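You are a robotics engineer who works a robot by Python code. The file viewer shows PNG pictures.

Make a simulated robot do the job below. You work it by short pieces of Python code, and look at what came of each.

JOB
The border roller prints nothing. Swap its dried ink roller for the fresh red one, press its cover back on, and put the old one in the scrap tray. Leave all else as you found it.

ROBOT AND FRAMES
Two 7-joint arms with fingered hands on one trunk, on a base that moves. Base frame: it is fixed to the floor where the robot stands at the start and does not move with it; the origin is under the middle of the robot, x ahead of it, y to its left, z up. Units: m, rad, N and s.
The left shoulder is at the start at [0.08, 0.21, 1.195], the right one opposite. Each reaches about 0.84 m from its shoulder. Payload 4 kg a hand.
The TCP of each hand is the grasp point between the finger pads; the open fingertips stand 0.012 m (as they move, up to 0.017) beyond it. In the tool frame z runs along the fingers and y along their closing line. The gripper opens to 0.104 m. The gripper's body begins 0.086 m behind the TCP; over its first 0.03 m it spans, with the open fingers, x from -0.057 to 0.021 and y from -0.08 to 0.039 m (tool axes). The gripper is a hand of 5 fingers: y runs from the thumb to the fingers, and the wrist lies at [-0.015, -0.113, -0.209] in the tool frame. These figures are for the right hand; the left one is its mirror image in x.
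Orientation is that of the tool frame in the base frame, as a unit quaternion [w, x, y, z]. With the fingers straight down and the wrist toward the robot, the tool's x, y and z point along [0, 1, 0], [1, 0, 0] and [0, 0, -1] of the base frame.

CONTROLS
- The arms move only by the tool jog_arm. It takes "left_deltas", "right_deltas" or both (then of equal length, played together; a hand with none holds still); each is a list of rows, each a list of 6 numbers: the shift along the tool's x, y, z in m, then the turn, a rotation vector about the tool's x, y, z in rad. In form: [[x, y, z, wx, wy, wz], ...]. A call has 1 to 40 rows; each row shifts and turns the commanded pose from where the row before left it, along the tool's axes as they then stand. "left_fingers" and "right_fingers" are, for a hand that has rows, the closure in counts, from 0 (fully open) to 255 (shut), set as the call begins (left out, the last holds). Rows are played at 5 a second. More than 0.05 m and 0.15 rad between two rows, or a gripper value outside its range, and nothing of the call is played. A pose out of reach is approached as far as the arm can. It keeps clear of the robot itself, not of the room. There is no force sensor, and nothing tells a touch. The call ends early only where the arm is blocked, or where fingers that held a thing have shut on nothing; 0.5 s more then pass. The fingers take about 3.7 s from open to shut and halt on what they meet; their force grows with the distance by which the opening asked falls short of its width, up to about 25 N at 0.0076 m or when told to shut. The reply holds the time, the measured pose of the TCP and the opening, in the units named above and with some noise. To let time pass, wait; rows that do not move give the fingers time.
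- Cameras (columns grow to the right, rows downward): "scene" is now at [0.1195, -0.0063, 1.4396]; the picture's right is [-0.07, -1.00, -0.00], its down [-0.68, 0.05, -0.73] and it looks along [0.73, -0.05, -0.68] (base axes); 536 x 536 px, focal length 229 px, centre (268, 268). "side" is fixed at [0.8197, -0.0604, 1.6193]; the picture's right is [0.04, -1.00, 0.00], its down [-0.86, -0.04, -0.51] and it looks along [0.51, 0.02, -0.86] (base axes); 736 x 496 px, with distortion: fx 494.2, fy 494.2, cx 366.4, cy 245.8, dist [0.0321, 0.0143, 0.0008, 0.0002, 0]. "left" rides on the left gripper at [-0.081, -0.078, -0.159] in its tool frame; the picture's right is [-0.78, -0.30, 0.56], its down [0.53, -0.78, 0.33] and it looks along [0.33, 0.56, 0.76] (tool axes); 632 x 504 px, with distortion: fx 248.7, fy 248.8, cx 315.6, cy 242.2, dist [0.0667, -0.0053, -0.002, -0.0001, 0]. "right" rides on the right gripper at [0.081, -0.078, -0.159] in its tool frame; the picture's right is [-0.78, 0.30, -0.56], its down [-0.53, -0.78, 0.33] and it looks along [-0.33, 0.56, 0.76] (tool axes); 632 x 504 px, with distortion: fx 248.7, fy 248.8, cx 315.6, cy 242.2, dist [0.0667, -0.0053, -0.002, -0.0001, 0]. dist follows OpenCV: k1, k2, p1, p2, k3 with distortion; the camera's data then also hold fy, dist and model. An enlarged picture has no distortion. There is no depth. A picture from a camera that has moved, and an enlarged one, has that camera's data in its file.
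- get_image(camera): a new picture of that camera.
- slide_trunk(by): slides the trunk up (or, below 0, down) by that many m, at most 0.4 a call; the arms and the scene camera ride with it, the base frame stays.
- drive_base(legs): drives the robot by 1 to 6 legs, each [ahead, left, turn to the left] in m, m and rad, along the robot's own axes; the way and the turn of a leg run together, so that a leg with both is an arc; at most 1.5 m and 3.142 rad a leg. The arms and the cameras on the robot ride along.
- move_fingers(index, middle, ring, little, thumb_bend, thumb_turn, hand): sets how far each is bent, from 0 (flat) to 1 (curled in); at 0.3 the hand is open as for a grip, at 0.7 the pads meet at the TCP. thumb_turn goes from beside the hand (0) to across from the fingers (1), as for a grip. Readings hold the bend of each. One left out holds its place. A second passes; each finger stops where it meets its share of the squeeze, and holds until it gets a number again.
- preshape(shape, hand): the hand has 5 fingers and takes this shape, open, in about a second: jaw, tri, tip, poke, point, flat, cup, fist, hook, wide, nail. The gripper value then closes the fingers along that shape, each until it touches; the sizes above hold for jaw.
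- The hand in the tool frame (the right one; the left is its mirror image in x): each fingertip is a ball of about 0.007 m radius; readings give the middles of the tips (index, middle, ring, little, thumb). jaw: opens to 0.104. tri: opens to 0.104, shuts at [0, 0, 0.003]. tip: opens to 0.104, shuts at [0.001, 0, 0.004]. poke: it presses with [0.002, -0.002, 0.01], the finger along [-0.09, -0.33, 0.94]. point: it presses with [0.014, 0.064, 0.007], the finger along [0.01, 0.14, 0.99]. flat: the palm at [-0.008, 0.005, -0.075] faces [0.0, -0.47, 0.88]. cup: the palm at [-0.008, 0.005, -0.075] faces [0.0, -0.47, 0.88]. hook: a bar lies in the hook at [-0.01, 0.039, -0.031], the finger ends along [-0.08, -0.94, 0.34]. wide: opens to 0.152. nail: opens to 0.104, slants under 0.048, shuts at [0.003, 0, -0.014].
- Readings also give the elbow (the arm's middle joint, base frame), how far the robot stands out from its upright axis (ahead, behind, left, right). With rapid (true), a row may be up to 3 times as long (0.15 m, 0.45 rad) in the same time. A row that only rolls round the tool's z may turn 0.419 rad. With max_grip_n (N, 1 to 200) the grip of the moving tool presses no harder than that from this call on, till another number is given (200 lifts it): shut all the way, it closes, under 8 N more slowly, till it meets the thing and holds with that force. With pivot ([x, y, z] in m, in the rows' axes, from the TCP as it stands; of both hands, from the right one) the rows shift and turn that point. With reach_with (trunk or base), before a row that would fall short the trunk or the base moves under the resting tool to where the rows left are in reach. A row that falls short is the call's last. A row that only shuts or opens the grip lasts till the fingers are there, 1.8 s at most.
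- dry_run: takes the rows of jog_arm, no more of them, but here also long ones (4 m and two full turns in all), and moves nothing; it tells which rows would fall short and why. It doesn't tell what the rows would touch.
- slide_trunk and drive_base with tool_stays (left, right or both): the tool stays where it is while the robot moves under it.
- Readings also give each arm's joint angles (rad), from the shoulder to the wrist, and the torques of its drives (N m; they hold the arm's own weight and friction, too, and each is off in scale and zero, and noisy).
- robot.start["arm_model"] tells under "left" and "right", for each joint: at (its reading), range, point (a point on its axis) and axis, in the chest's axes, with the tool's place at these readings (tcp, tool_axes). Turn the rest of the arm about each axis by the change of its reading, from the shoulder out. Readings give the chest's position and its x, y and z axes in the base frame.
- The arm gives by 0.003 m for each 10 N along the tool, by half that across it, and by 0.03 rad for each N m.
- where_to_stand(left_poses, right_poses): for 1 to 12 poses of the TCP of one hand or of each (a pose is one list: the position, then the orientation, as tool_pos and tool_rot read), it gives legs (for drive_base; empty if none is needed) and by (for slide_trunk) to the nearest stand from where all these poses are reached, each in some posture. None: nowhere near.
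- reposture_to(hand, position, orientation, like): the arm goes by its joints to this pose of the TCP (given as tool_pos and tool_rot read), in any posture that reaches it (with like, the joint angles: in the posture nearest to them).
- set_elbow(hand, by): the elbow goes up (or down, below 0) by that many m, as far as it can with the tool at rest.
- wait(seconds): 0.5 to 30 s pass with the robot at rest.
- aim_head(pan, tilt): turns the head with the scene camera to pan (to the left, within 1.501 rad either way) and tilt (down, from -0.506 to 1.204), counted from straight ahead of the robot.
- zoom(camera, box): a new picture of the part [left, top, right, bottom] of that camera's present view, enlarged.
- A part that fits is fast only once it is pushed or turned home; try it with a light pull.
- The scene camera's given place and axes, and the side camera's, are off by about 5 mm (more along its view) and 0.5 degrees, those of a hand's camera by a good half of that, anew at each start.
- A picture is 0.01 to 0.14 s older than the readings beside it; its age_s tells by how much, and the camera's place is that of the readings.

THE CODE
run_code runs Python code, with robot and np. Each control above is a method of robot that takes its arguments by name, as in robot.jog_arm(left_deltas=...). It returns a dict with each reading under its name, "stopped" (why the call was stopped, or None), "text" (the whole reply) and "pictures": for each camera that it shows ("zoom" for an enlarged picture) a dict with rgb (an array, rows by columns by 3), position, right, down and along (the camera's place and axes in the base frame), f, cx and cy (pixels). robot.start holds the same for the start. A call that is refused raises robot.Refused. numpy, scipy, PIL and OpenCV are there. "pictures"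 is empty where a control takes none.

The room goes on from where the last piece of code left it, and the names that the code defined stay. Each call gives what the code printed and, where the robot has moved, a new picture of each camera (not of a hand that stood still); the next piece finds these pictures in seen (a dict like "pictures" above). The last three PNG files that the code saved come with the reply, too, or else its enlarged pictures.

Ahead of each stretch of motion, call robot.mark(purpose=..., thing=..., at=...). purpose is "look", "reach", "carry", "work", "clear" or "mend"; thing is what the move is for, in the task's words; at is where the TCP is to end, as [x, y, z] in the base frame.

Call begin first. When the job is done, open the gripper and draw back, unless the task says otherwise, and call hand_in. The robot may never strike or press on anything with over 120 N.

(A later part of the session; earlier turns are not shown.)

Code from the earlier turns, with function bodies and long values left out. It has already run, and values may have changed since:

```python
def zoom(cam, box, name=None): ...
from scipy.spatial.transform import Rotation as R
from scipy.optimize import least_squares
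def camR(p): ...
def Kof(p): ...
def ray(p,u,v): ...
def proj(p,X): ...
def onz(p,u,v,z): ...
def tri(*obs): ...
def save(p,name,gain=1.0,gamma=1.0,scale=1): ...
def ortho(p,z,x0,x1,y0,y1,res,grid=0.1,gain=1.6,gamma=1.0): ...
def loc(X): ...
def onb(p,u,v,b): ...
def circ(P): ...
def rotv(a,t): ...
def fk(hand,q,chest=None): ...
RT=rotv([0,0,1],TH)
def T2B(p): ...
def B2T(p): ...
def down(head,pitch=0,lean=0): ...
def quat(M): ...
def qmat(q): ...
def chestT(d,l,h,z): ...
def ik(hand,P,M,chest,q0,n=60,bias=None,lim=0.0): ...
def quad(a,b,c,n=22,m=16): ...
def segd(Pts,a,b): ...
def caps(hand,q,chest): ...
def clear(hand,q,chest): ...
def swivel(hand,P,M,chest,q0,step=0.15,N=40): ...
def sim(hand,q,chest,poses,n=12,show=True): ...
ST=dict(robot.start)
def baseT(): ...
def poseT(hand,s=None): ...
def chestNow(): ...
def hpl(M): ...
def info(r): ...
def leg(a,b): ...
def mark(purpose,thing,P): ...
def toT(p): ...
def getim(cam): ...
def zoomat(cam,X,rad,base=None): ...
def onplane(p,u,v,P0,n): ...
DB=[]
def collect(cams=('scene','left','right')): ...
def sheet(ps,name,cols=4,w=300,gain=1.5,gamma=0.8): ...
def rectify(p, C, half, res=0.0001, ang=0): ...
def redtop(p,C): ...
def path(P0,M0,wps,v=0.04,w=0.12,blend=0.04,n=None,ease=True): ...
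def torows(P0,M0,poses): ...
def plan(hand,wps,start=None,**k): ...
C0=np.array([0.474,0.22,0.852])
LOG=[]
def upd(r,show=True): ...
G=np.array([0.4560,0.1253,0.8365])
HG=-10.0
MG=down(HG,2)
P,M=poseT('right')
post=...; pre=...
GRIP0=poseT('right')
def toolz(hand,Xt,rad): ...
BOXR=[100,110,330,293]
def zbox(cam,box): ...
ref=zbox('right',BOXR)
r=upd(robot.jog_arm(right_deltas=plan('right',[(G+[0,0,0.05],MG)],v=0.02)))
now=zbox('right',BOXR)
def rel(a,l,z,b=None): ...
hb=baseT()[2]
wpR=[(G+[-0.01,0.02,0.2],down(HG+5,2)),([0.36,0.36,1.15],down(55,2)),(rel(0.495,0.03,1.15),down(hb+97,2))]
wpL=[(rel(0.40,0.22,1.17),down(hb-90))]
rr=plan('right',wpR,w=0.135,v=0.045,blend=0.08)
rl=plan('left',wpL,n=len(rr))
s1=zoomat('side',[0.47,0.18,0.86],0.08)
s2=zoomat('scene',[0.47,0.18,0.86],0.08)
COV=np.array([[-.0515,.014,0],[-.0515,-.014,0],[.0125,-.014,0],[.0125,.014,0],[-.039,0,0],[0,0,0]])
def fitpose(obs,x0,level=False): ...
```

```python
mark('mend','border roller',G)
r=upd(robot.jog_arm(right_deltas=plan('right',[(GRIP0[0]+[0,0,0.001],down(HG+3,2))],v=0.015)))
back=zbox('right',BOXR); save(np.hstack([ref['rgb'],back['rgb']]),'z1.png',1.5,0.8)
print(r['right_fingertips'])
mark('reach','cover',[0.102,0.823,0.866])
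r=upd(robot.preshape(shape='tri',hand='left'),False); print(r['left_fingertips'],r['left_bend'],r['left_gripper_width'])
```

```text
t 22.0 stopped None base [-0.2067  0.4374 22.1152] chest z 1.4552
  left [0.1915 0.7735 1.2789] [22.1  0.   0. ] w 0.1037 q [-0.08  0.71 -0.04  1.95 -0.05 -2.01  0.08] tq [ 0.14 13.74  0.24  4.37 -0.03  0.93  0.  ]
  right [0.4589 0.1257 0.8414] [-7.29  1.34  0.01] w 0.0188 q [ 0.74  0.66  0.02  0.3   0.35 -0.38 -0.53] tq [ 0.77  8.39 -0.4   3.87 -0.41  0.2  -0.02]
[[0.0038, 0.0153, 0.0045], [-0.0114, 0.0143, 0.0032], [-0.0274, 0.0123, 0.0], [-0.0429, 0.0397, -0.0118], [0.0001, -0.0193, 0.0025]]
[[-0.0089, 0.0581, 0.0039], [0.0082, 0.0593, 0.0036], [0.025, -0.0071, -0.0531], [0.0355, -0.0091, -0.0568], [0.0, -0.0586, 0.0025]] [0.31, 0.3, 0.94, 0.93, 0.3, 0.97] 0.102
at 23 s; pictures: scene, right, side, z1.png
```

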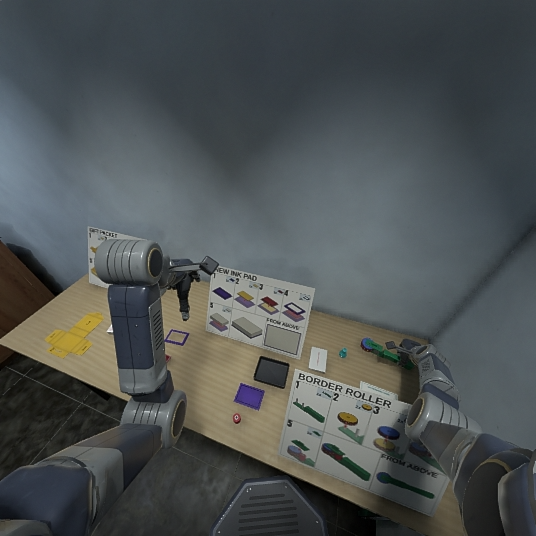

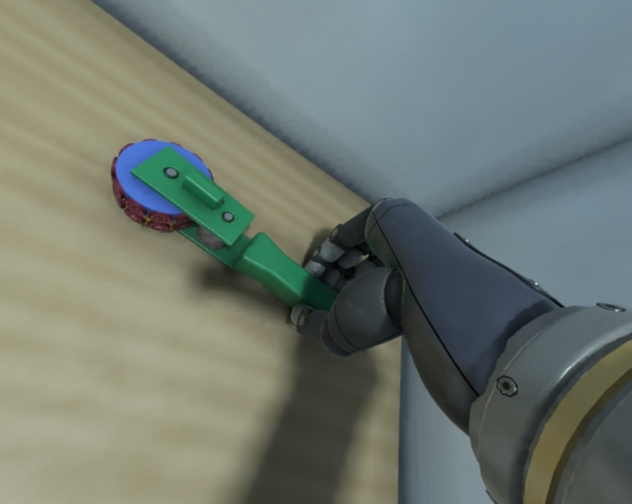

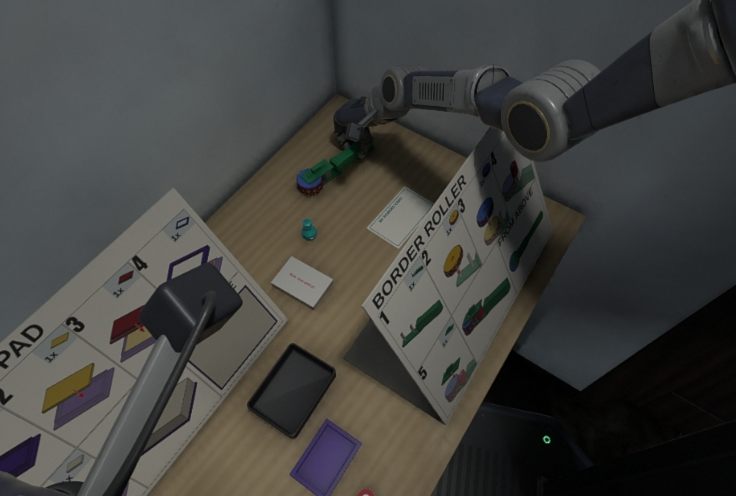

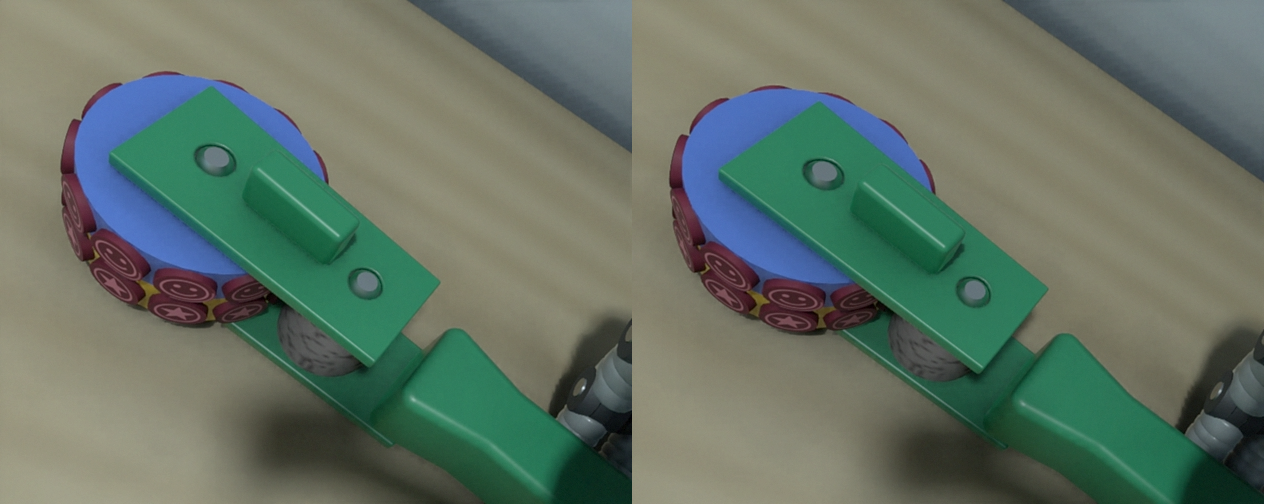

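```python
mark('mend','border roller',[0.468,0.165,0.868])
r=upd(robot.jog_arm(right_deltas=[[0]*6],right_fingers=115))
r=upd(robot.jog_arm(right_deltas=plan('right',[([0.462,0.14,0.862],down(-10,2)),([0.468,0.165,0.868],down(-14,2))],v=0.02)))
r=upd(robot.preshape(shape='tri',hand='right'),False); print(r['right_fingertips'],r['right_bend'],r['right_gripper_width'])
v1=zoomat('right',[0.482,0.222,0.853],0.04); save(v1,'z1.png',1.5,0.8)
```

```text
t 24.6 stopped None base [-0.2066  0.4374 22.1152] chest z 1.4553
  left [0.1949 0.772  1.2778] [22.1   0.01  0.11] w 0.102 q [-0.08  0.71 -0.04  1.95 -0.05 -2.01  0.08] tq [ 0.3  13.59  0.17  4.83 -0.11  0.82  0.  ]
  right [0.457  0.1252 0.836 ] [-7.3   2.21 -0.29] w 0.0576 q [ 0.74  0.66  0.02  0.3   0.34 -0.38 -0.52] tq [ 0.47 12.11 -0.02  6.45  0.16  0.59  0.16]
t 26.0 stopped None base [-0.2066  0.4374 22.1152] chest z 1.4553
  left [0.1949 0.7722 1.2777] [22.1   0.01  0.11] w 0.102 q [-0.08  0.71 -0.04  1.95 -0.05 -2.01  0.08] tq [ 0.01 13.74  0.16  4.61 -0.08  0.79 -0.01]
  right [0.4675 0.1653 0.8676] [-13.67   1.94   0.19] w 0.0574 q [ 0.61  0.55  0.03  0.59 -0.01 -0.53 -0.01] tq [ 0.39 11.03  0.19  6.51  0.12  0.63  0.07]
[[0.0074, 0.0574, 0.0028], [-0.009, 0.0575, 0.0038], [-0.025, -0.0066, -0.0532], [-0.0354, -0.0088, -0.0578], [0.0005, -0.0593, 0.0022]] [0.31, 0.31, 0.93, 0.93, 0.34, 0.98] 0.0975
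at 27 s; pictures: scene, right, side, z1.png
```

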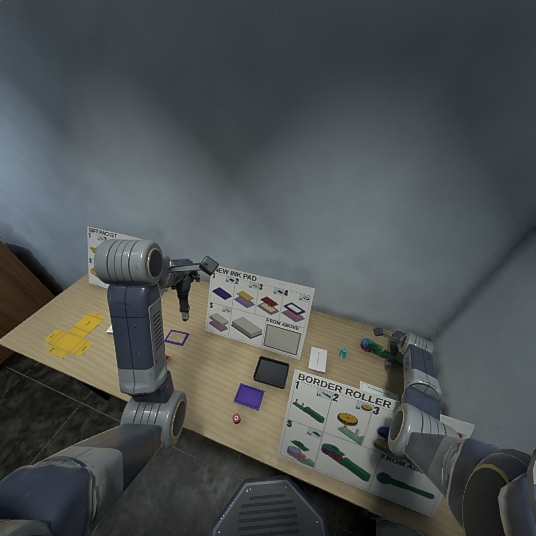

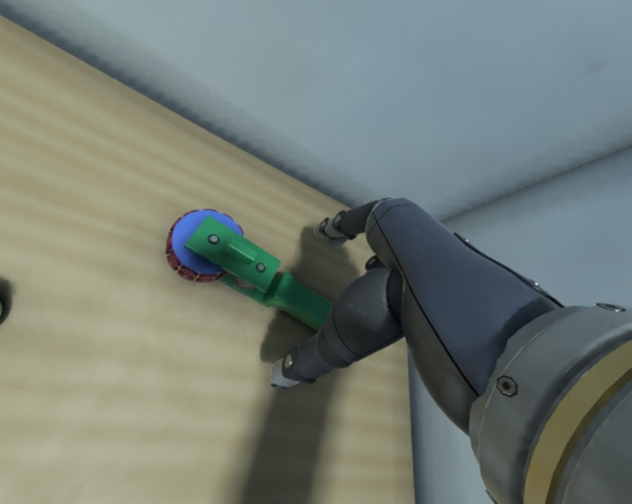

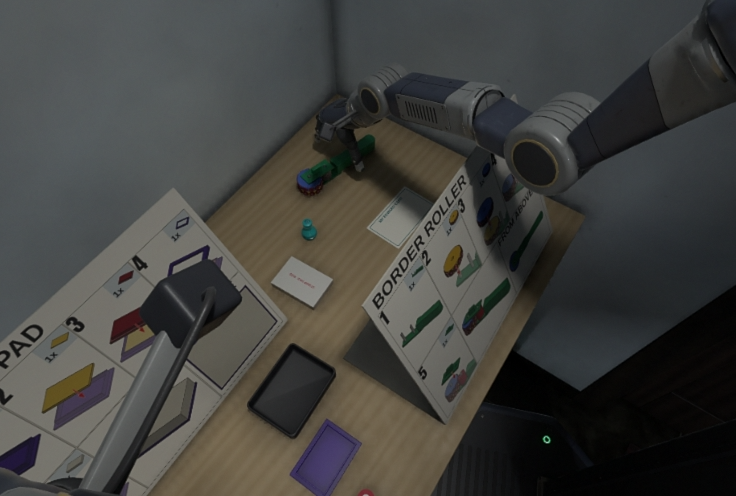

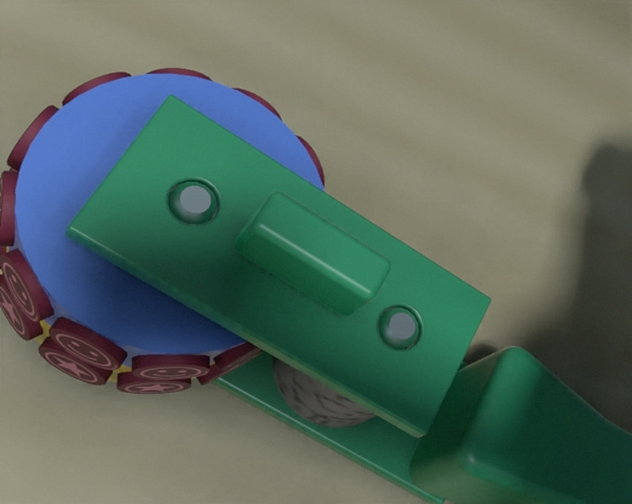

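```python
x,e=fitpose([(v1,COV,[(171,94),(66,229),(423,435),(491,299),(194,202),(401,327)])],[0.47,0.2,0.853,-100,0,0],level=True); print(x,e)
def axv(deg): return np.array([np.cos(np.radians(deg)),np.sin(np.radians(deg)),0])
G2=x[:3]+axv(x[3])*0.039; G2[2]=0.8375; MG2=down(x[3]+90,2); print(G2)
sim('right',ST['right_joint angles'],chestNow(),[(G2,MG2)])
mark('mend','border roller',G2)
r=upd(robot.jog_arm(right_deltas=plan('right',[(G2,MG2)],v=0.012),right_fingers=130)); print(r['right_fingertips'])
r=upd(robot.jog_arm(right_deltas=[[0]*6],right_fingers=255)); print(r['right_fingertips'],r['right_bend'])
GRIP1=poseT('right'); BOXR=[140,140,370,323]
ref=zbox('right',BOXR)
mark('carry','border roller',[0.153,0.793,0.838])
r=upd(robot.jog_arm(right_deltas=plan('right',[(G2+[0,0,0.045],MG2)],v=0.02))); print(r['right_fingertips'])
now=zbox('right',BOXR)
save(np.hstack([ref['rgb'],now['rgb']]),'z1.png',1.5,0.8)
```

```text
[   0.4744    0.2041    0.8519 -104.659 ] 0.8435034412679028
[0.4645 0.1664 0.8375]
  right [0.464 0.166 0.838] err 0.0000 [ 0.6   0.63  0.03  0.35 -0.06 -0.37  0.06] elb [0.1  0.24 1.2 ] {'card': (0.027, 'fore'), 'card2': (0.201, 'cam'), 'wall': (0.116, 'palm'), 'tab': (0.164, 'cam')}
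t 28.4 stopped None base [-0.2066  0.4374 22.1152] chest z 1.4553
  left [0.195  0.7721 1.2776] [22.1   0.01  0.11] w 0.102 q [-0.08  0.71 -0.04  1.95 -0.05 -2.01  0.08] tq [ 0.1  14.29  0.19  4.55 -0.16  0.81  0.01]
  right [0.4625 0.1664 0.8384] [-15.17   2.02  -0.25] w 0.0473 q [ 0.6   0.61  0.03  0.4  -0.08 -0.39  0.08] tq [ 0.1  10.91 -0.31  6.97 -0.12  0.57  0.22]
[[0.0089, 0.031, 0.0048], [-0.0093, 0.0293, 0.004], [-0.0262, -0.0066, -0.0556], [-0.0361, -0.0085, -0.0619], [-0.0005, -0.0298, 0.0027]]
t 30.4 stopped None base [-0.2066  0.4374 22.1152] chest z 1.4553
  left [0.1949 0.7721 1.2777] [22.1   0.01  0.11] w 0.102 q [-0.08  0.71 -0.04  1.95 -0.05 -2.01  0.08] tq [-0.04 14.09  0.11  4.44 -0.06  0.82  0.04]
  right [0.4623 0.1664 0.8384] [-15.17   2.02  -0.25] w 0.0202 q [ 0.6   0.61  0.03  0.4  -0.08 -0.39  0.08] tq [ 0.28 11.42  0.25  7.12  0.    0.69  0.19]
[[0.0084, 0.0163, 0.0042], [-0.0087, 0.0167, 0.004], [-0.0249, -0.0071, -0.0601], [-0.0362, -0.0084, -0.0651], [0.0003, -0.0184, 0.0025]] [0.62, 0.63, 0.98, 0.99, 0.61, 1.0]
t 31.7 stopped None base [-0.2066  0.4374 22.1152] chest z 1.4553
  left [0.195  0.7721 1.2776] [22.1   0.01  0.11] w 0.102 q [-0.08  0.71 -0.04  1.95 -0.05 -2.01  0.08] tq [ 0.11 13.72  0.36  4.92 -0.1   0.82 -0.06]
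  right [0.4663 0.1669 0.8815] [-14.65   1.99   0.28] w 0.02 q [ 0.6   0.52  0.03  0.68 -0.03 -0.58  0.03] tq [ 0.33 12.1   0.14  7.09  0.13  0.7   0.17]
[[0.0084, 0.0163, 0.0042], [-0.0077, 0.0166, 0.0045], [-0.0254, -0.0044, -0.0664], [-0.0373, -0.0068, -0.0715], [0.0003, -0.0184, 0.0025]]
at 32 s; pictures: scene, right, side, z1.png
```

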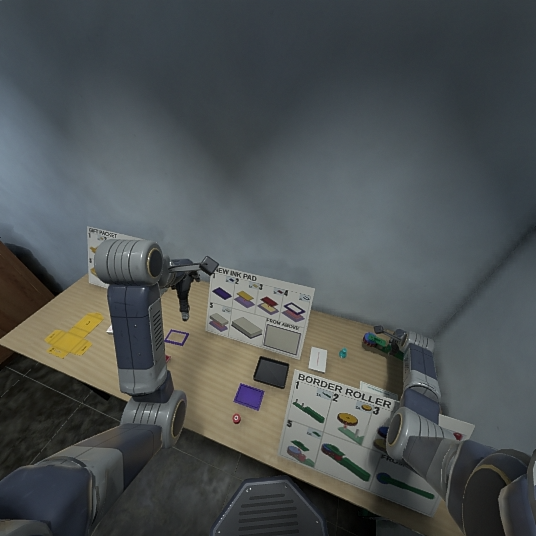

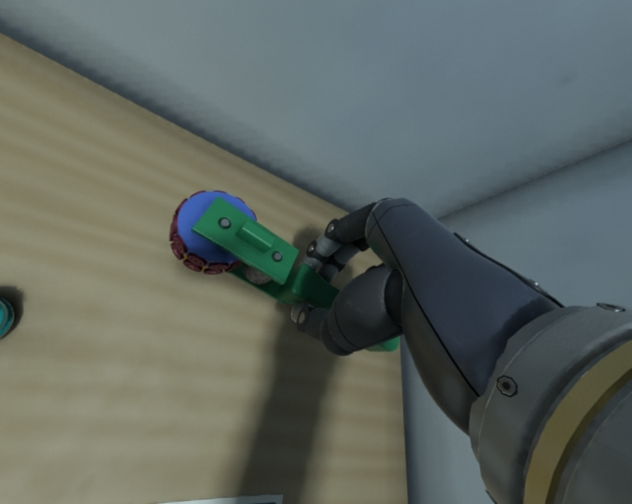

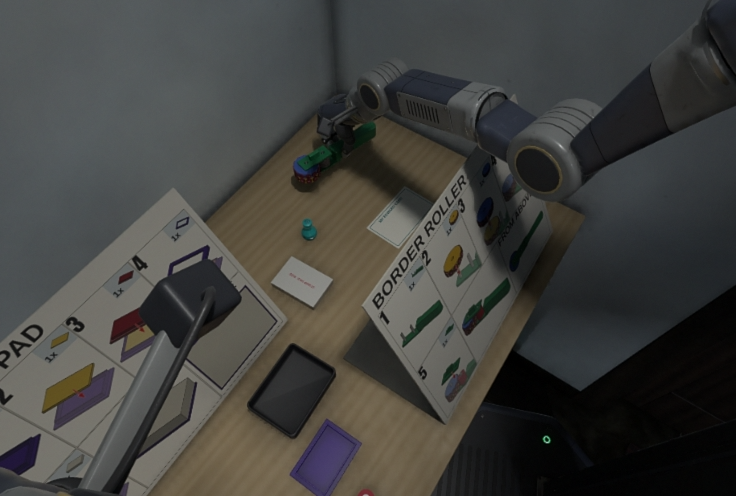

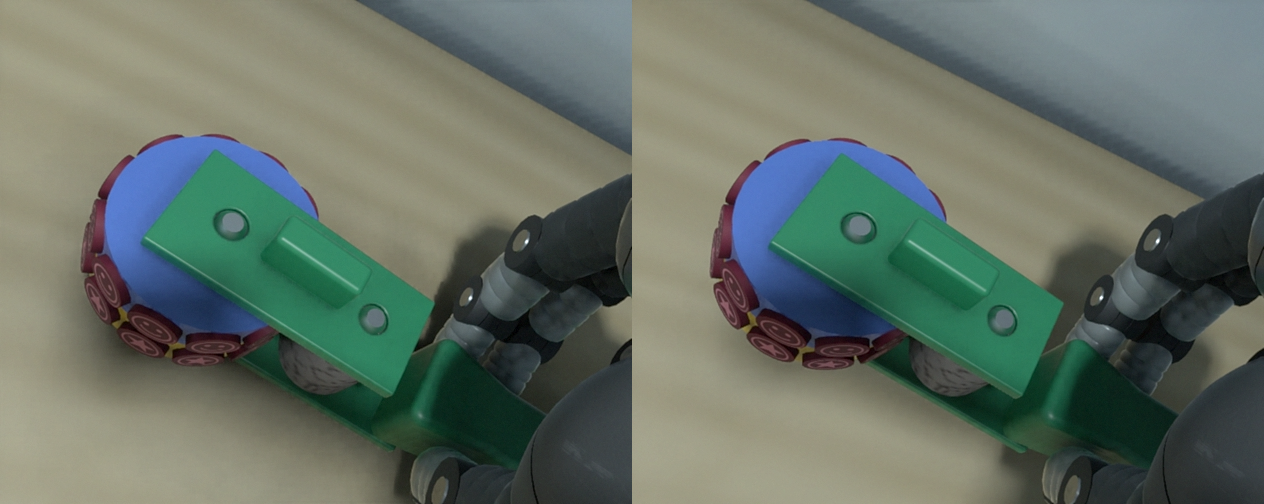

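```python
hb=baseT()[2]
wpR=[(G2+[-0.01,0.02,0.2],down(-8,2)),([0.36,0.36,1.15],down(52,2)),(rel(0.47,0.03,1.15),down(hb+92,2))]
wpL=[(rel(0.42,0.22,1.15),down(hb-90))]
sim('right',ST['right_joint angles'],chestNow(),wpR); sim('left',ST['left_joint angles'],chestNow(),wpL)
rr=plan('right',wpR,w=0.125,v=0.04,blend=0.08); rl=plan('left',wpL,n=len(rr)); print(len(rr))
d=robot.dry_run(right_deltas=rr,left_deltas=rl)['text']; print(d[:200])
if d.startswith('every row'):
    mark('carry','border roller',wpR[-1][0])
    r=upd(robot.jog_arm(right_deltas=rr,left_deltas=rl,left_fingers=185)); print(r['left_fingertips'],r['right_fingertips'])
    print(clear('right',ST['right_joint angles'],chestNow()),r['stands out'])
    now=zbox('right',BOXR); save(np.hstack([ref['rgb'],now['rgb']]),'z1.png',1.5,0.8)
    collect(('left','right'))
```

```text
right [0.454 0.186 1.038] err 0.0000 [ 0.59  0.46  0.01  1.28  0.04 -1.14 -0.08] elb [0.06 0.25 1.18] {'card': (0.036, 'fore'), 'card2': (0.207, 'cam'), 'wall': (0.119, 'palm'), 'tab': (0.223, 'cam')}
  right [0.36 0.36 1.15] err 0.0000 [ 0.52  0.48 -0.15  1.68  0.54 -1.71 -0.69] elb [0.07 0.25 1.18] {'card': (0.097, 'fore'), 'card2': (0.187, 'palm'), 'wall': (0.137, 'wr'), 'tab': (0.305, 'el')}
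  right [0.218 0.642 1.15 ] err 0.0000 [-0.04  0.71 -0.44  1.37  0.85 -1.68 -0.93] elb [0.12 0.34 1.22] {'card': (0.093, 'el'), 'card2': (0.173, 'palm'), 'wall': (0.198, 'el'), 'tab': (0.31, 'el')}
  left [0.1   0.799 1.15 ] err 0.0000 [ 0.78  0.59 -0.61  1.61  1.1  -2.01 -1.29] elb [-0.16  0.81  1.2 ] {'card': (0.285, 'el'), 'card2': (0.353, 'palm'), 'wall': (0.622, 'up'), 'tab': (0.316, 'el')}
23
every row is in reach
left fingertips at the last pose, as now bent (base frame): [[0.802, 0.019, 1.148], [0.806, 0.036, 1.147], [0.743, 0.063, 1.206], [0.744, 0.075, 1.212], [0.687, 0.047, 1.149]]
ri
t 37.5 stopped None base [-0.2066  0.4374 22.1152] chest z 1.456
  left [0.0955 0.8    1.1499] [-67.58  -0.01  -0.16] w 0.0279 q [ 0.79  0.58 -0.61  1.63  1.1  -2.02 -1.29] tq [-0.16 11.51  1.81  5.93  0.93  0.17 -0.01]
  right [0.2174 0.6395 1.1489] [114.12   2.03  -0.05] w 0.0199 q [-0.02  0.7  -0.46  1.4   0.86 -1.68 -0.92] tq [ 0.66 11.51  2.15  6.14  0.79  0.37  0.2 ]
[[-0.009, 0.0218, 0.004], [0.0091, 0.0211, 0.0038], [0.0257, -0.0067, -0.0543], [0.0358, -0.0079, -0.0622], [0.0004, -0.0222, 0.0031]] [[0.0084, 0.0163, 0.0042], [-0.0077, 0.0166, 0.0045], [-0.0254, -0.0044, -0.0664], [-0.0373, -0.0068, -0.0715], [0.0003, -0.0184, 0.0025]]
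{'card': (0.101, 'el'), 'card2': (0.255, 'palm'), 'wall': (0.234, 'up'), 'tab': (0.343, 'el')} [0.537, 0.27, 0.393, 0.277]
at 38 s; pictures: scene, right, left, side, z1.png
```

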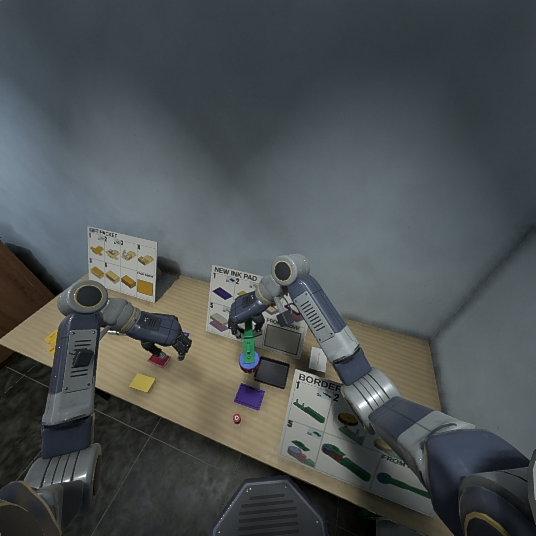

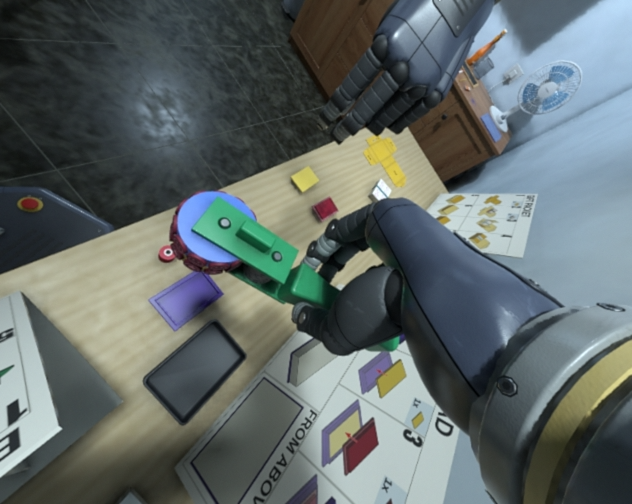

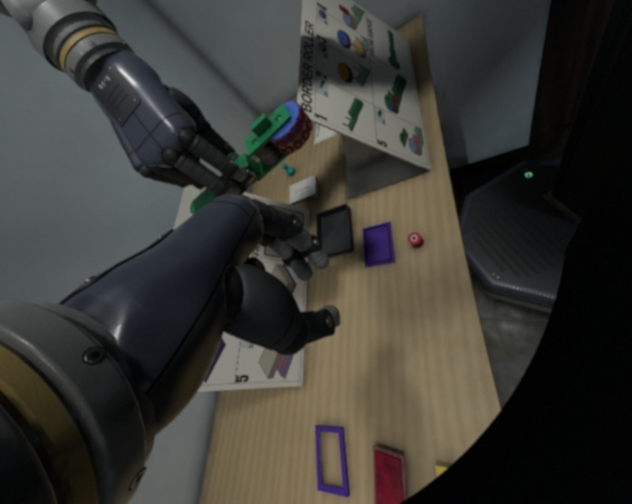

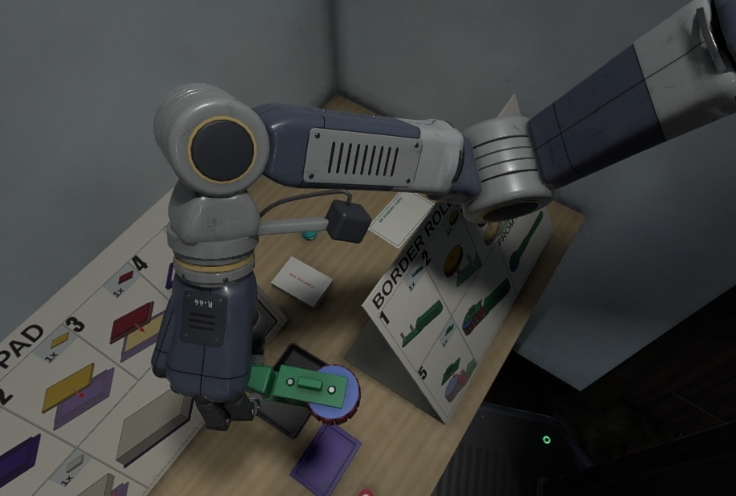

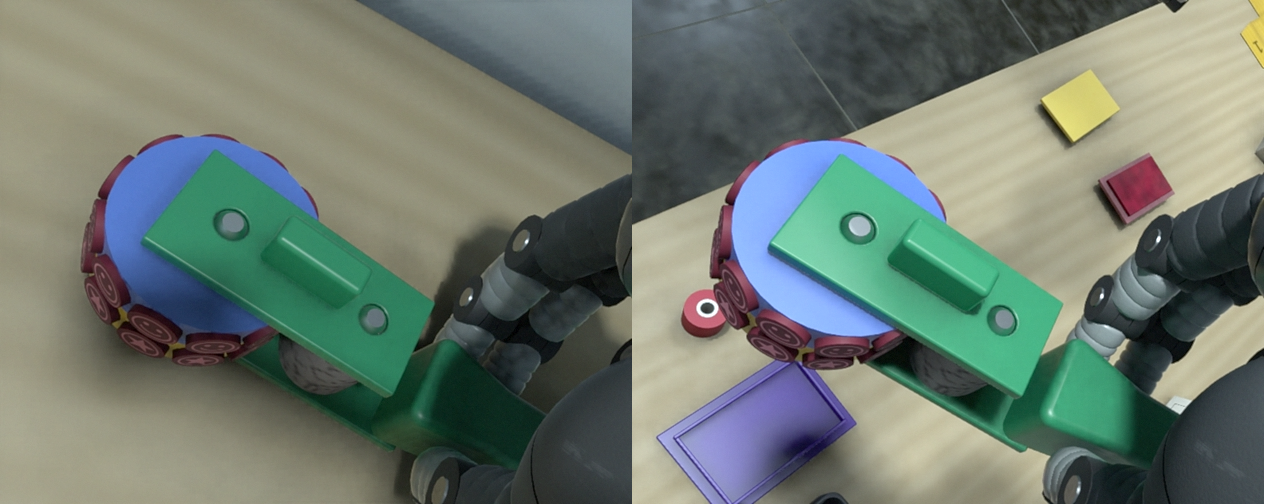

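```python
P,M=poseT('right'); Cc=P+M@np.array([0.058,0,-0.014])
c4={c:zoomat(c,Cc,0.04) for c in ('right','left','side','scene')}
save(np.hstack([c4['right']['rgb'],c4['left']['rgb']]),'z1.png',1.4,0.8)
save(c4['side'],'z2.png',1.6,0.8); save(c4['scene'],'z3.png',1.2,0.9,2)
def camfore(hand,q,ch):
    p,M,pts,axs=fk(hand,q,ch); c=p+M@np.array([0.081 if hand=='right' else -0.081,-0.078,-0.159]); a,b,_=caps(hand,q,ch)['fore']; return round(float(segd(c[None],a,b)),3)
print('now',camfore('left',ST['left_joint angles'],chestNow()),camfore('right',ST['right_joint angles'],chestNow()))
for st,phi in (((-0.27,0.98,-30,1.28),-30),((-0.27,0.98,-30,1.33),-30),((-0.27,0.98,-30,1.30),-20),((-0.25,0.98,-30,1.32),-20)):
    ch=chestT(*st); print('work',st,phi)
    PB=np.array([0.125,0.805,0.838]); AX=axv(phi)
    q=ST['right_joint angles']
    for w_ in [(PB+AX*0.08,down(phi+90)),(PB,down(phi+90)),([0.259,0.605,0.84],down(-10)),([0.08,0.645,0.84],down(10))]:
        q=sim('right',q,ch,[w_]); print('     cam',camfore('right',q,ch))
    q=sim('left',ST['left_joint angles'],ch,[(PB-AX*0.02+[0,0,0.03],down(phi-90))],24); print('     cam',camfore('left',q,ch))
```

```text
now 0.03 0.077
work (-0.27, 0.98, -30, 1.28) -30
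  right [0.194 0.765 0.838] err 0.0000 [-0.1   0.69 -0.45  0.89  0.89 -1.28 -1.23] elb [-0.15  0.68  1.04] {'card': (0.103, 'wr'), 'card2': (0.119, 'palm'), 'wall': (0.607, 'el'), 'tab': (0.162, 'cam')}
     cam 0.09
  right [0.125 0.805 0.838] err 0.0000 [-0.03  0.43 -0.5   1.28  0.77 -1.35 -1.1 ] elb [-0.22  0.7   1.  ] {'card': (0.107, 'wr'), 'card2': (0.124, 'palm'), 'wall': (0.611, 'wr'), 'tab': (0.13, 'el')}
     cam 0.089
  right [0.259 0.605 0.84 ] err 0.0000 [-0.07  0.71 -0.3   0.85  0.24 -0.89 -0.07] elb [-0.15  0.68  1.04] {'card': (0.054, 'wr'), 'card2': (0.079, 'palm'), 'wall': (0.556, 'palm'), 'tab': (0.13, 'el')}
     cam 0.114
  right [0.08  0.645 0.84 ] err 0.0000 [ 0.23  0.15 -0.3   1.59  0.43 -1.21 -0.67] elb [-0.29  0.74  0.98] {'card': (0.058, 'palm'), 'card2': (0.092, 'palm'), 'wall': (0.556, 'wr'), 'tab': (0.113, 'el')}
     cam 0.108
  left [0.108 0.815 0.868] err 0.0000 [ 0.47  0.37 -0.81  1.53  0.87 -1.53 -1.16] elb [-0.    1.13  1.  ] {'card': (0.27, 'palm'), 'card2': (0.187, 'palm'), 'wall': (0.775, 'palm'), 'tab': (0.123, 'el')}
     cam 0.075
work (-0.27, 0.98, -30, 1.33) -30
  right [0.194 0.765 0.838] err 0.0000 [-0.13  0.7  -0.44  0.71  0.93 -1.16 -1.35] elb [-0.15  0.68  1.09] {'card': (0.104, 'wr'), 'card2': (0.119, 'palm'), 'wall': (0.607, 'el'), 'tab': (0.162, 'cam')}
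     cam 0.096
  right [0.125 0.805 0.838] err 0.0000 [-0.05  0.41 -0.49  1.13  0.79 -1.22 -1.2 ] elb [-0.22  0.7   1.05] {'card': (0.108, 'wr'), 'card2': (0.124, 'palm'), 'wall': (0.612, 'wr'), 'tab': (0.162, 'cam')}
     cam 0.094
  right [0.259 0.605 0.84 ] err 0.0000 [-0.1   0.71 -0.28  0.67  0.26 -0.72 -0.11] elb [-0.14  0.68  1.09] {'card': (0.054, 'wr'), 'card2': (0.079, 'palm'), 'wall': (0.556, 'palm'), 'tab': (0.162, 'cam')}
     cam 0.114
  right [0.08  0.645 0.84 ] err 0.0000 [ 0.23  0.12 -0.29  1.45  0.46 -1.06 -0.75] elb [-0.3   0.74  1.03] {'card': (0.058, 'palm'), 'card2': (0.092, 'palm'), 'wall': (0.556, 'wr'), 'tab': (0.163, 'el')}
     cam 0.11
  left [0.108 0.815 0.868] err 0.0000 [ 0.48  0.32 -0.83  1.4   0.85 -1.42 -1.27] elb [-0.01  1.13  1.04] {'card': (0.27, 'palm'), 'card2': (0.209, 'palm'), 'wall': (0.775, 'palm'), 'tab': (0.17, 'el')}
     cam 0.079
work (-0.27, 0.98, -30, 1.3) -20
  right [0.2   0.778 0.838] err 0.0000 [-0.17  0.79 -0.46  0.67  0.97 -1.28 -1.45] elb [-0.12  0.68  1.08] {'card': (0.11, 'wr'), 'card2': (0.112, 'palm'), 'wall': (0.607, 'el'), 'tab': (0.162, 'cam')}
     cam 0.087
  right [0.125 0.805 0.838] err 0.0000 [-0.05  0.49 -0.51  1.13  0.85 -1.37 -1.3 ] elb [-0.2   0.69  1.03] {'card': (0.113, 'wr'), 'card2': (0.118, 'palm'), 'wall': (0.617, 'wr'), 'tab': (0.156, 'el')}
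     cam 0.082
  right [0.259 0.605 0.84 ] err 0.0000 [-0.08  0.7  -0.29  0.78  0.24 -0.83 -0.09] elb [-0.15  0.68  1.06] {'card': (0.054, 'wr'), 'card2': (0.079, 'palm'), 'wall': (0.556, 'palm'), 'tab': (0.156, 'el')}
     cam 0.114
  right [0.08  0.645 0.84 ] err 0.0000 [ 0.23  0.14 -0.3   1.53  0.44 -1.15 -0.7 ] elb [-0.3   0.74  1.  ] {'card': (0.058, 'palm'), 'card2': (0.092, 'palm'), 'wall': (0.556, 'wr'), 'tab': (0.133, 'el')}
     cam 0.109
  left [0.106 0.812 0.868] err 0.0000 [ 0.5   0.27 -0.82  1.55  0.76 -1.42 -1.06] elb [-0.03  1.14  1.01] {'card': (0.269, 'palm'), 'card2': (0.196, 'palm'), 'wall': (0.774, 'palm'), 'tab': (0.137, 'el')}
     cam 0.086
work (-0.25, 0.98, -30, 1.32) -20
  right [0.2   0.778 0.838] err 0.0000 [-0.14  0.71 -0.47  0.73  0.96 -1.26 -1.46] elb [-0.12  0.68  1.08] {'card': (0.111, 'wr'), 'card2': (0.112, 'palm'), 'wall': (0.607, 'el'), 'tab': (0.162, 'cam')}
     cam 0.088
  right [0.125 0.805 0.838] err 0.0000 [-0.02  0.42 -0.52  1.16  0.83 -1.35 -1.34] elb [-0.2   0.7   1.04] {'card': (0.113, 'wr'), 'card2': (0.118, 'palm'), 'wall': (0.617, 'wr'), 'tab': (0.162, 'cam')}
     cam 0.083
  right [0.259 0.605 0.84 ] err 0.0000 [-0.06  0.63 -0.29  0.83  0.24 -0.8  -0.11] elb [-0.15  0.68  1.07] {'card': (0.054, 'wr'), 'card2': (0.079, 'palm'), 'wall': (0.556, 'palm'), 'tab': (0.162, 'cam')}
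     cam 0.114
  right [0.08  0.645 0.84 ] err 0.0000 [ 0.25  0.07 -0.27  1.54  0.45 -1.11 -0.78] elb [-0.29  0.76  1.02] {'card': (0.058, 'palm'), 'card2': (0.092, 'palm'), 'wall': (0.556, 'wr'), 'tab': (0.152, 'el')}
     cam 0.109
  left [0.106 0.812 0.868] err 0.0000 [ 0.52  0.19 -0.85  1.55  0.71 -1.37 -1.09] elb [-0.03  1.14  1.02] {'card': (0.269, 'palm'), 'card2': (0.19, 'palm'), 'wall': (0.774, 'palm'), 'tab': (0.153, 'el')}
     cam 0.088
at 38 s; pictures: z1.png, z2.png, z3.png
```

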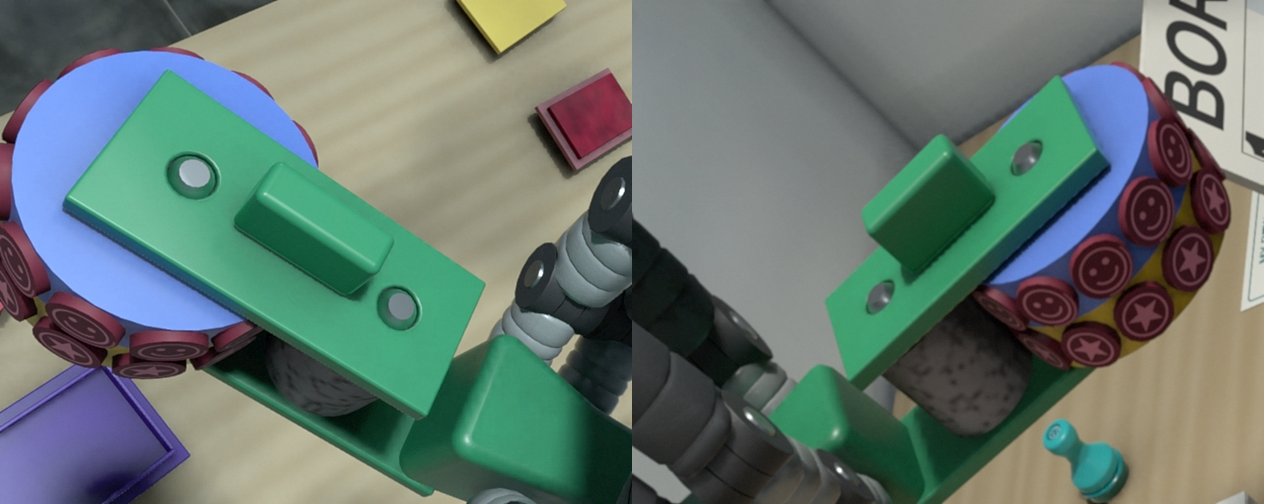

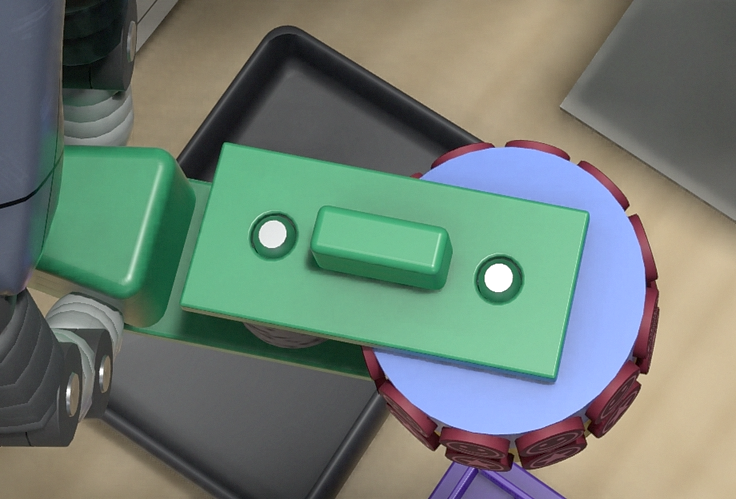

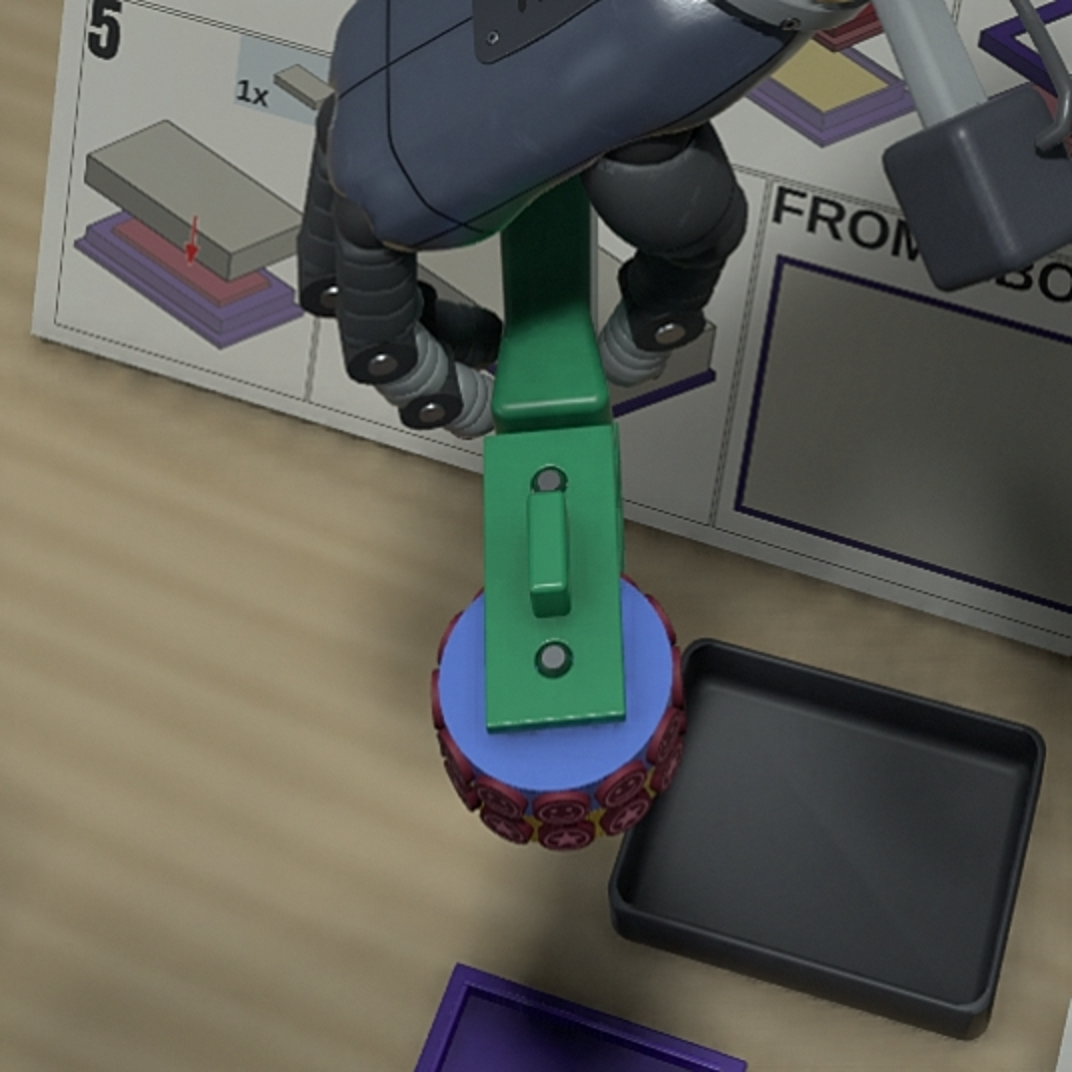

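```python
o4={'right':[(166,69),(63,202),(425,415),(486,285),(193,176),(400,307)],
    'left':np.array([(1097,148),(1060,75),(826,300),(846,376),(1027,158),(879,297)])-[632,0],
    'side':[(557,377),(590,211),(223,143),(182,305),(499,279.5),(273,235.5)],
    'scene':np.array([(487,727),(625,717),(616,424),(485,435),(553.5,659.5),(549,481)])/2}
for c in o4: print(c,fitpose([(c4[c],COV,o4[c])],[0.18,0.62,1.16,22,0,0]))
xh,e=fitpose([(c4[c],COV,o4[c]) for c in ('right','left')],[0.18,0.62,1.16,22,0,0]); print('joint',xh,e)
P,M=poseT('right'); print('pinB in tool',M.T@(xh[:3]-P))
lg=leg(baseT(),[-0.26,0.985,-30]); print(lg)
mark('carry','border roller',[0.16,0.785,0.838])
r=upd(robot.drive_base(legs=[lg]))
ch=chestNow(); ch=(ch[0]-[0,0,0.155],ch[1]); print(clear('right',ST['right_joint angles'],ch),clear('left',ST['left_joint angles'],ch))
if r['stopped'] is None and clear('right',ST['right_joint angles'],ch)['card'][0]>0.06:
    r=upd(robot.slide_trunk(by=-0.155))
now=zbox('right',BOXR); save(np.hstack([ref['rgb'],now['rgb']]),'z1.png',1.5,0.8)
collect()
```

```text
right (array([ 0.1801,  0.6229,  1.1627, 23.4353, -0.4823, -0.7562]), np.float64(1.6016250585776644))
left (array([ 0.1796,  0.6225,  1.1649, 23.0515, -1.0416,  0.5082]), np.float64(0.9424858928393403))
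side (array([ 0.1795,  0.6226,  1.1611, 24.0902, -2.7976, -0.6187]), np.float64(0.8511274151356711))
scene (array([ 0.179 ,  0.6192,  1.1579, 22.6685, -1.7617, -0.6618]), np.float64(0.5684846536477537))
joint [ 0.1802  0.622   1.1644 23.1866 -1.0167 -0.1033] 1.8683201284936382
pinB in tool [ 0.0411 -0.0013 -0.0155]
[-0.09414304920768002, 0.5617853780215505, -0.9095811631816162]
t 41.2 stopped None base [ -0.2554   0.9823 -29.9667] chest z 1.4561
  left [0.2149 0.9664 1.1501] [-119.79   -0.08   -0.14] w 0.0279 q [ 0.79  0.58 -0.61  1.63  1.1  -2.02 -1.28] tq [ 0.6  11.39  2.43  5.74  1.03  0.14 -0.03]
  right [0.1627 0.7728 1.149 ] [61.99  1.86  0.15] w 0.0199 q [-0.02  0.7  -0.46  1.39  0.86 -1.68 -0.93] tq [-0.06 11.46  1.56  5.82  0.7   0.45  0.13]
{'card': (0.163, 'wr'), 'card2': (0.225, 'palm'), 'wall': (0.607, 'el'), 'tab': (0.188, 'el')} {'card': (0.424, 'palm'), 'card2': (0.185, 'palm'), 'wall': (0.928, 'palm'), 'tab': (0.168, 'el')}
t 43.6 stopped None base [ -0.2554   0.9824 -29.8521] chest z 1.3005
  left [0.2142 0.9698 0.996 ] [-119.79   -0.08   -0.14] w 0.0279 q [ 0.79  0.58 -0.62  1.63  1.1  -2.02 -1.28] tq [ 0.12 11.31  1.51  5.71  0.82  0.33 -0.08]
  right [0.1639 0.7754 0.9943] [61.99  2.03 -0.04] w 0.0199 q [-0.02  0.71 -0.46  1.39  0.86 -1.68 -0.93] tq [ 0.35 10.78  1.72  6.04  0.62  0.41  0.15]
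at 44 s; pictures: scene, right, left, side, z1.png
```

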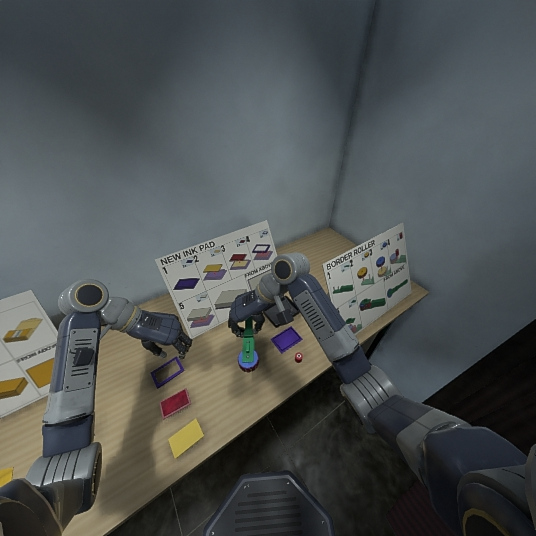

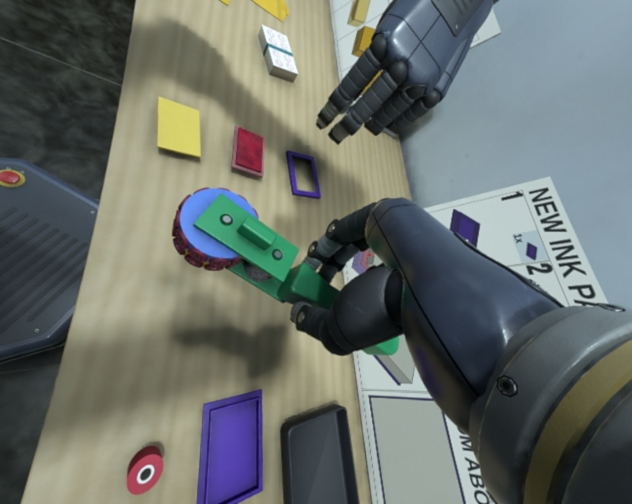

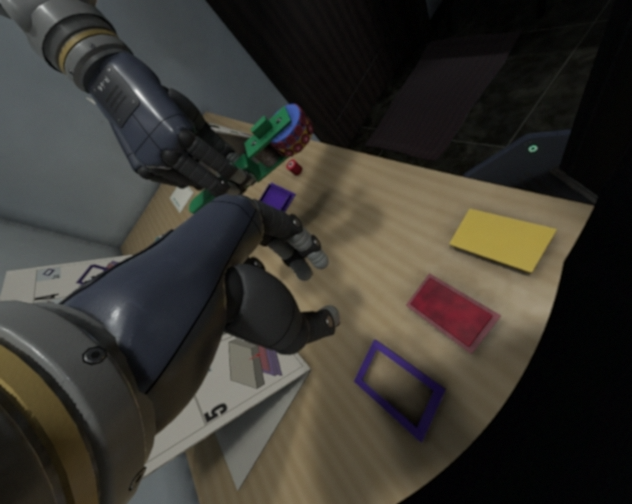

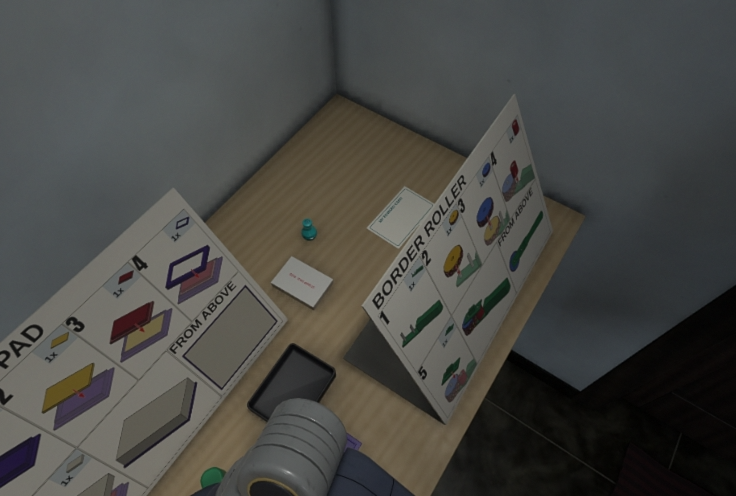

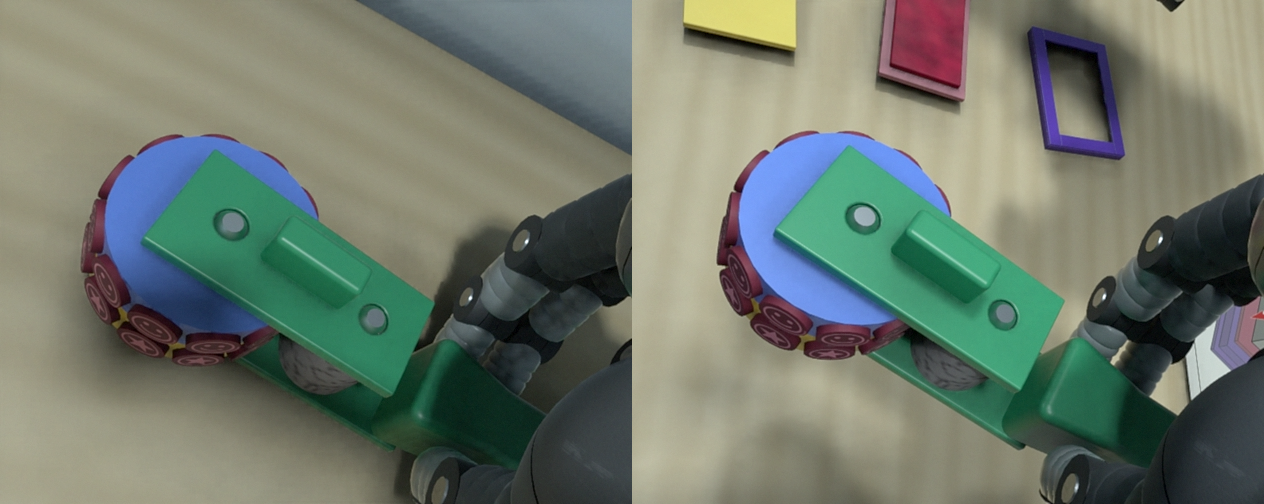

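```python
for s in LOG:
    ch=(B2T(s['chest position']),RT.T@np.array(s['chest axes']).T)
    out=[s['t'],ch[0]]
    for h in ('left','right'):
        P,M=poseT(h,s); p,m,_,_=fk(h,s[h+'_joint angles'],ch); out+= [np.round(ch[1].T@(P-ch[0]),4),np.round(ch[1].T@(P-p)*1000,1)]
    print(*out)
for cam in ('left','right'):
    for s in LOG:
        ps=[p for p in DB+[pre,post,ref,now,v1]+list(c4.values()) if p['cam']==cam and p['t']==s['t']]
        if ps:
            P,M=poseT(cam,s); print(cam,s['t'],M.T@(ps[0]['position']-P),M.T@ps[0]['along'])
```

```text
14.2 [-0.2023  0.4381  1.4552] [ 0.4926  0.1602 -0.1762] [ 1.4 -0.6 -1.6] [ 0.4959 -0.5398 -0.5428] [ 2.4 -0.1 -0.3]
16.7 [-0.2022  0.438   1.4552] [ 0.4926  0.1602 -0.1761] [ 1.4 -0.6 -1.5] [ 0.4918 -0.538  -0.6177] [ 1.1 -1.3 -1.9]
19.0 [-0.202   0.438   1.4552] [ 0.4926  0.1602 -0.1761] [ 1.5 -0.6 -1.5] [ 0.4923 -0.5379 -0.6181] [ 1.8 -0.4 -1.8]
20.4 [-0.2018  0.4379  1.4552] [ 0.4926  0.1602 -0.1762] [ 1.5 -0.6 -1.6] [ 0.491  -0.5363 -0.5655] [ 0.4 -0.5 -0.4]
22.0 [-0.2051  0.4388  1.4552] [ 0.4936  0.1608 -0.1755] [ 2.2 -0.4 -0.6] [ 0.4981 -0.5398 -0.6134] [ 2.3 -0.5 -1.5]
22.9 [-0.2047  0.4386  1.4551] [ 0.4937  0.1608 -0.1754] [ 2.3  0.  -0.5] [ 0.4982 -0.5398 -0.6132] [ 2.3 -0.3 -1.9]
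24.6 [-0.202   0.4376  1.4553] [ 0.494   0.1601 -0.1764] [ 3.  -0.7 -2.3] [ 0.4944 -0.5381 -0.6176] [ 1.6 -0.7 -2.1]
26.0 [-0.2019  0.438   1.4553] [ 0.4939  0.1601 -0.1764] [ 3.  -0.8 -2.3] [ 0.519  -0.5051 -0.586 ] [ 1.8 -0.1 -3.2]
26.9 [-0.2021  0.4379  1.4553] [ 0.494   0.1601 -0.1765] [ 3.  -0.8 -2.4] [ 0.5191 -0.5053 -0.5861] [ 2.  -1.4 -2.5]
28.4 [-0.2018  0.4379  1.4553] [ 0.494   0.16   -0.1765] [ 3.  -0.8 -2.4] [ 0.5149 -0.5022 -0.6151] [ 0.2  0.5 -1.5]
30.4 [-0.2021  0.4379  1.4553] [ 0.494   0.1601 -0.1765] [ 3.  -0.8 -2.4] [ 0.5148 -0.5021 -0.6152] [-0.1  0.8 -2.2]
31.7 [-0.2018  0.4379  1.4553] [ 0.4939  0.16   -0.1765] [ 3.  -0.8 -2.4] [ 0.5184 -0.503  -0.572 ] [ 1.5 -0.3 -1.5]
37.5 [-0.2028  0.4397  1.456 ] [ 0.4128  0.2216 -0.3049] [ 1.  -1.2 -2. ] [ 0.4653  0.0271 -0.3059] [ 2.6 -0.4 -1.6]
41.2 [-0.2542  0.9811  1.4561] [ 0.4147  0.2213 -0.3048] [ 3.4 -0.2 -1.8] [ 0.4661  0.0275 -0.3056] [ 2.7  0.2 -1.6]
43.6 [-0.253   0.9832  1.3005] [ 0.4123  0.2219 -0.3033] [ 0.9  0.7 -1.1] [ 0.4658  0.0283 -0.305 ] [ 1.8  1.  -1.7]
left 37.5 [-0.0801 -0.0803 -0.1594] [0.3313 0.5577 0.761 ]
left 43.6 [-0.0799 -0.078  -0.16  ] [0.3336 0.554  0.7628]
right 14.2 [ 0.0798 -0.0787 -0.1591] [-0.3347  0.555   0.7615]
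right 16.7 [ 0.0807 -0.0793 -0.1601] [-0.3328  0.5567  0.7612]
right 19.0 [ 0.0801 -0.0813 -0.1592] [-0.3321  0.5578  0.7605]
right 26.9 [ 0.0808 -0.0802 -0.1596] [-0.334   0.5537  0.7628]
right 30.4 [ 0.0801 -0.0782 -0.1596] [-0.3324  0.5561  0.7617]
right 37.5 [ 0.0816 -0.0783 -0.1592] [-0.3333  0.5559  0.7615]
right 43.6 [ 0.0821 -0.0805 -0.1587] [-0.3322  0.5584  0.7602]
at 44 s; pictures: none, as the robot has not moved
```

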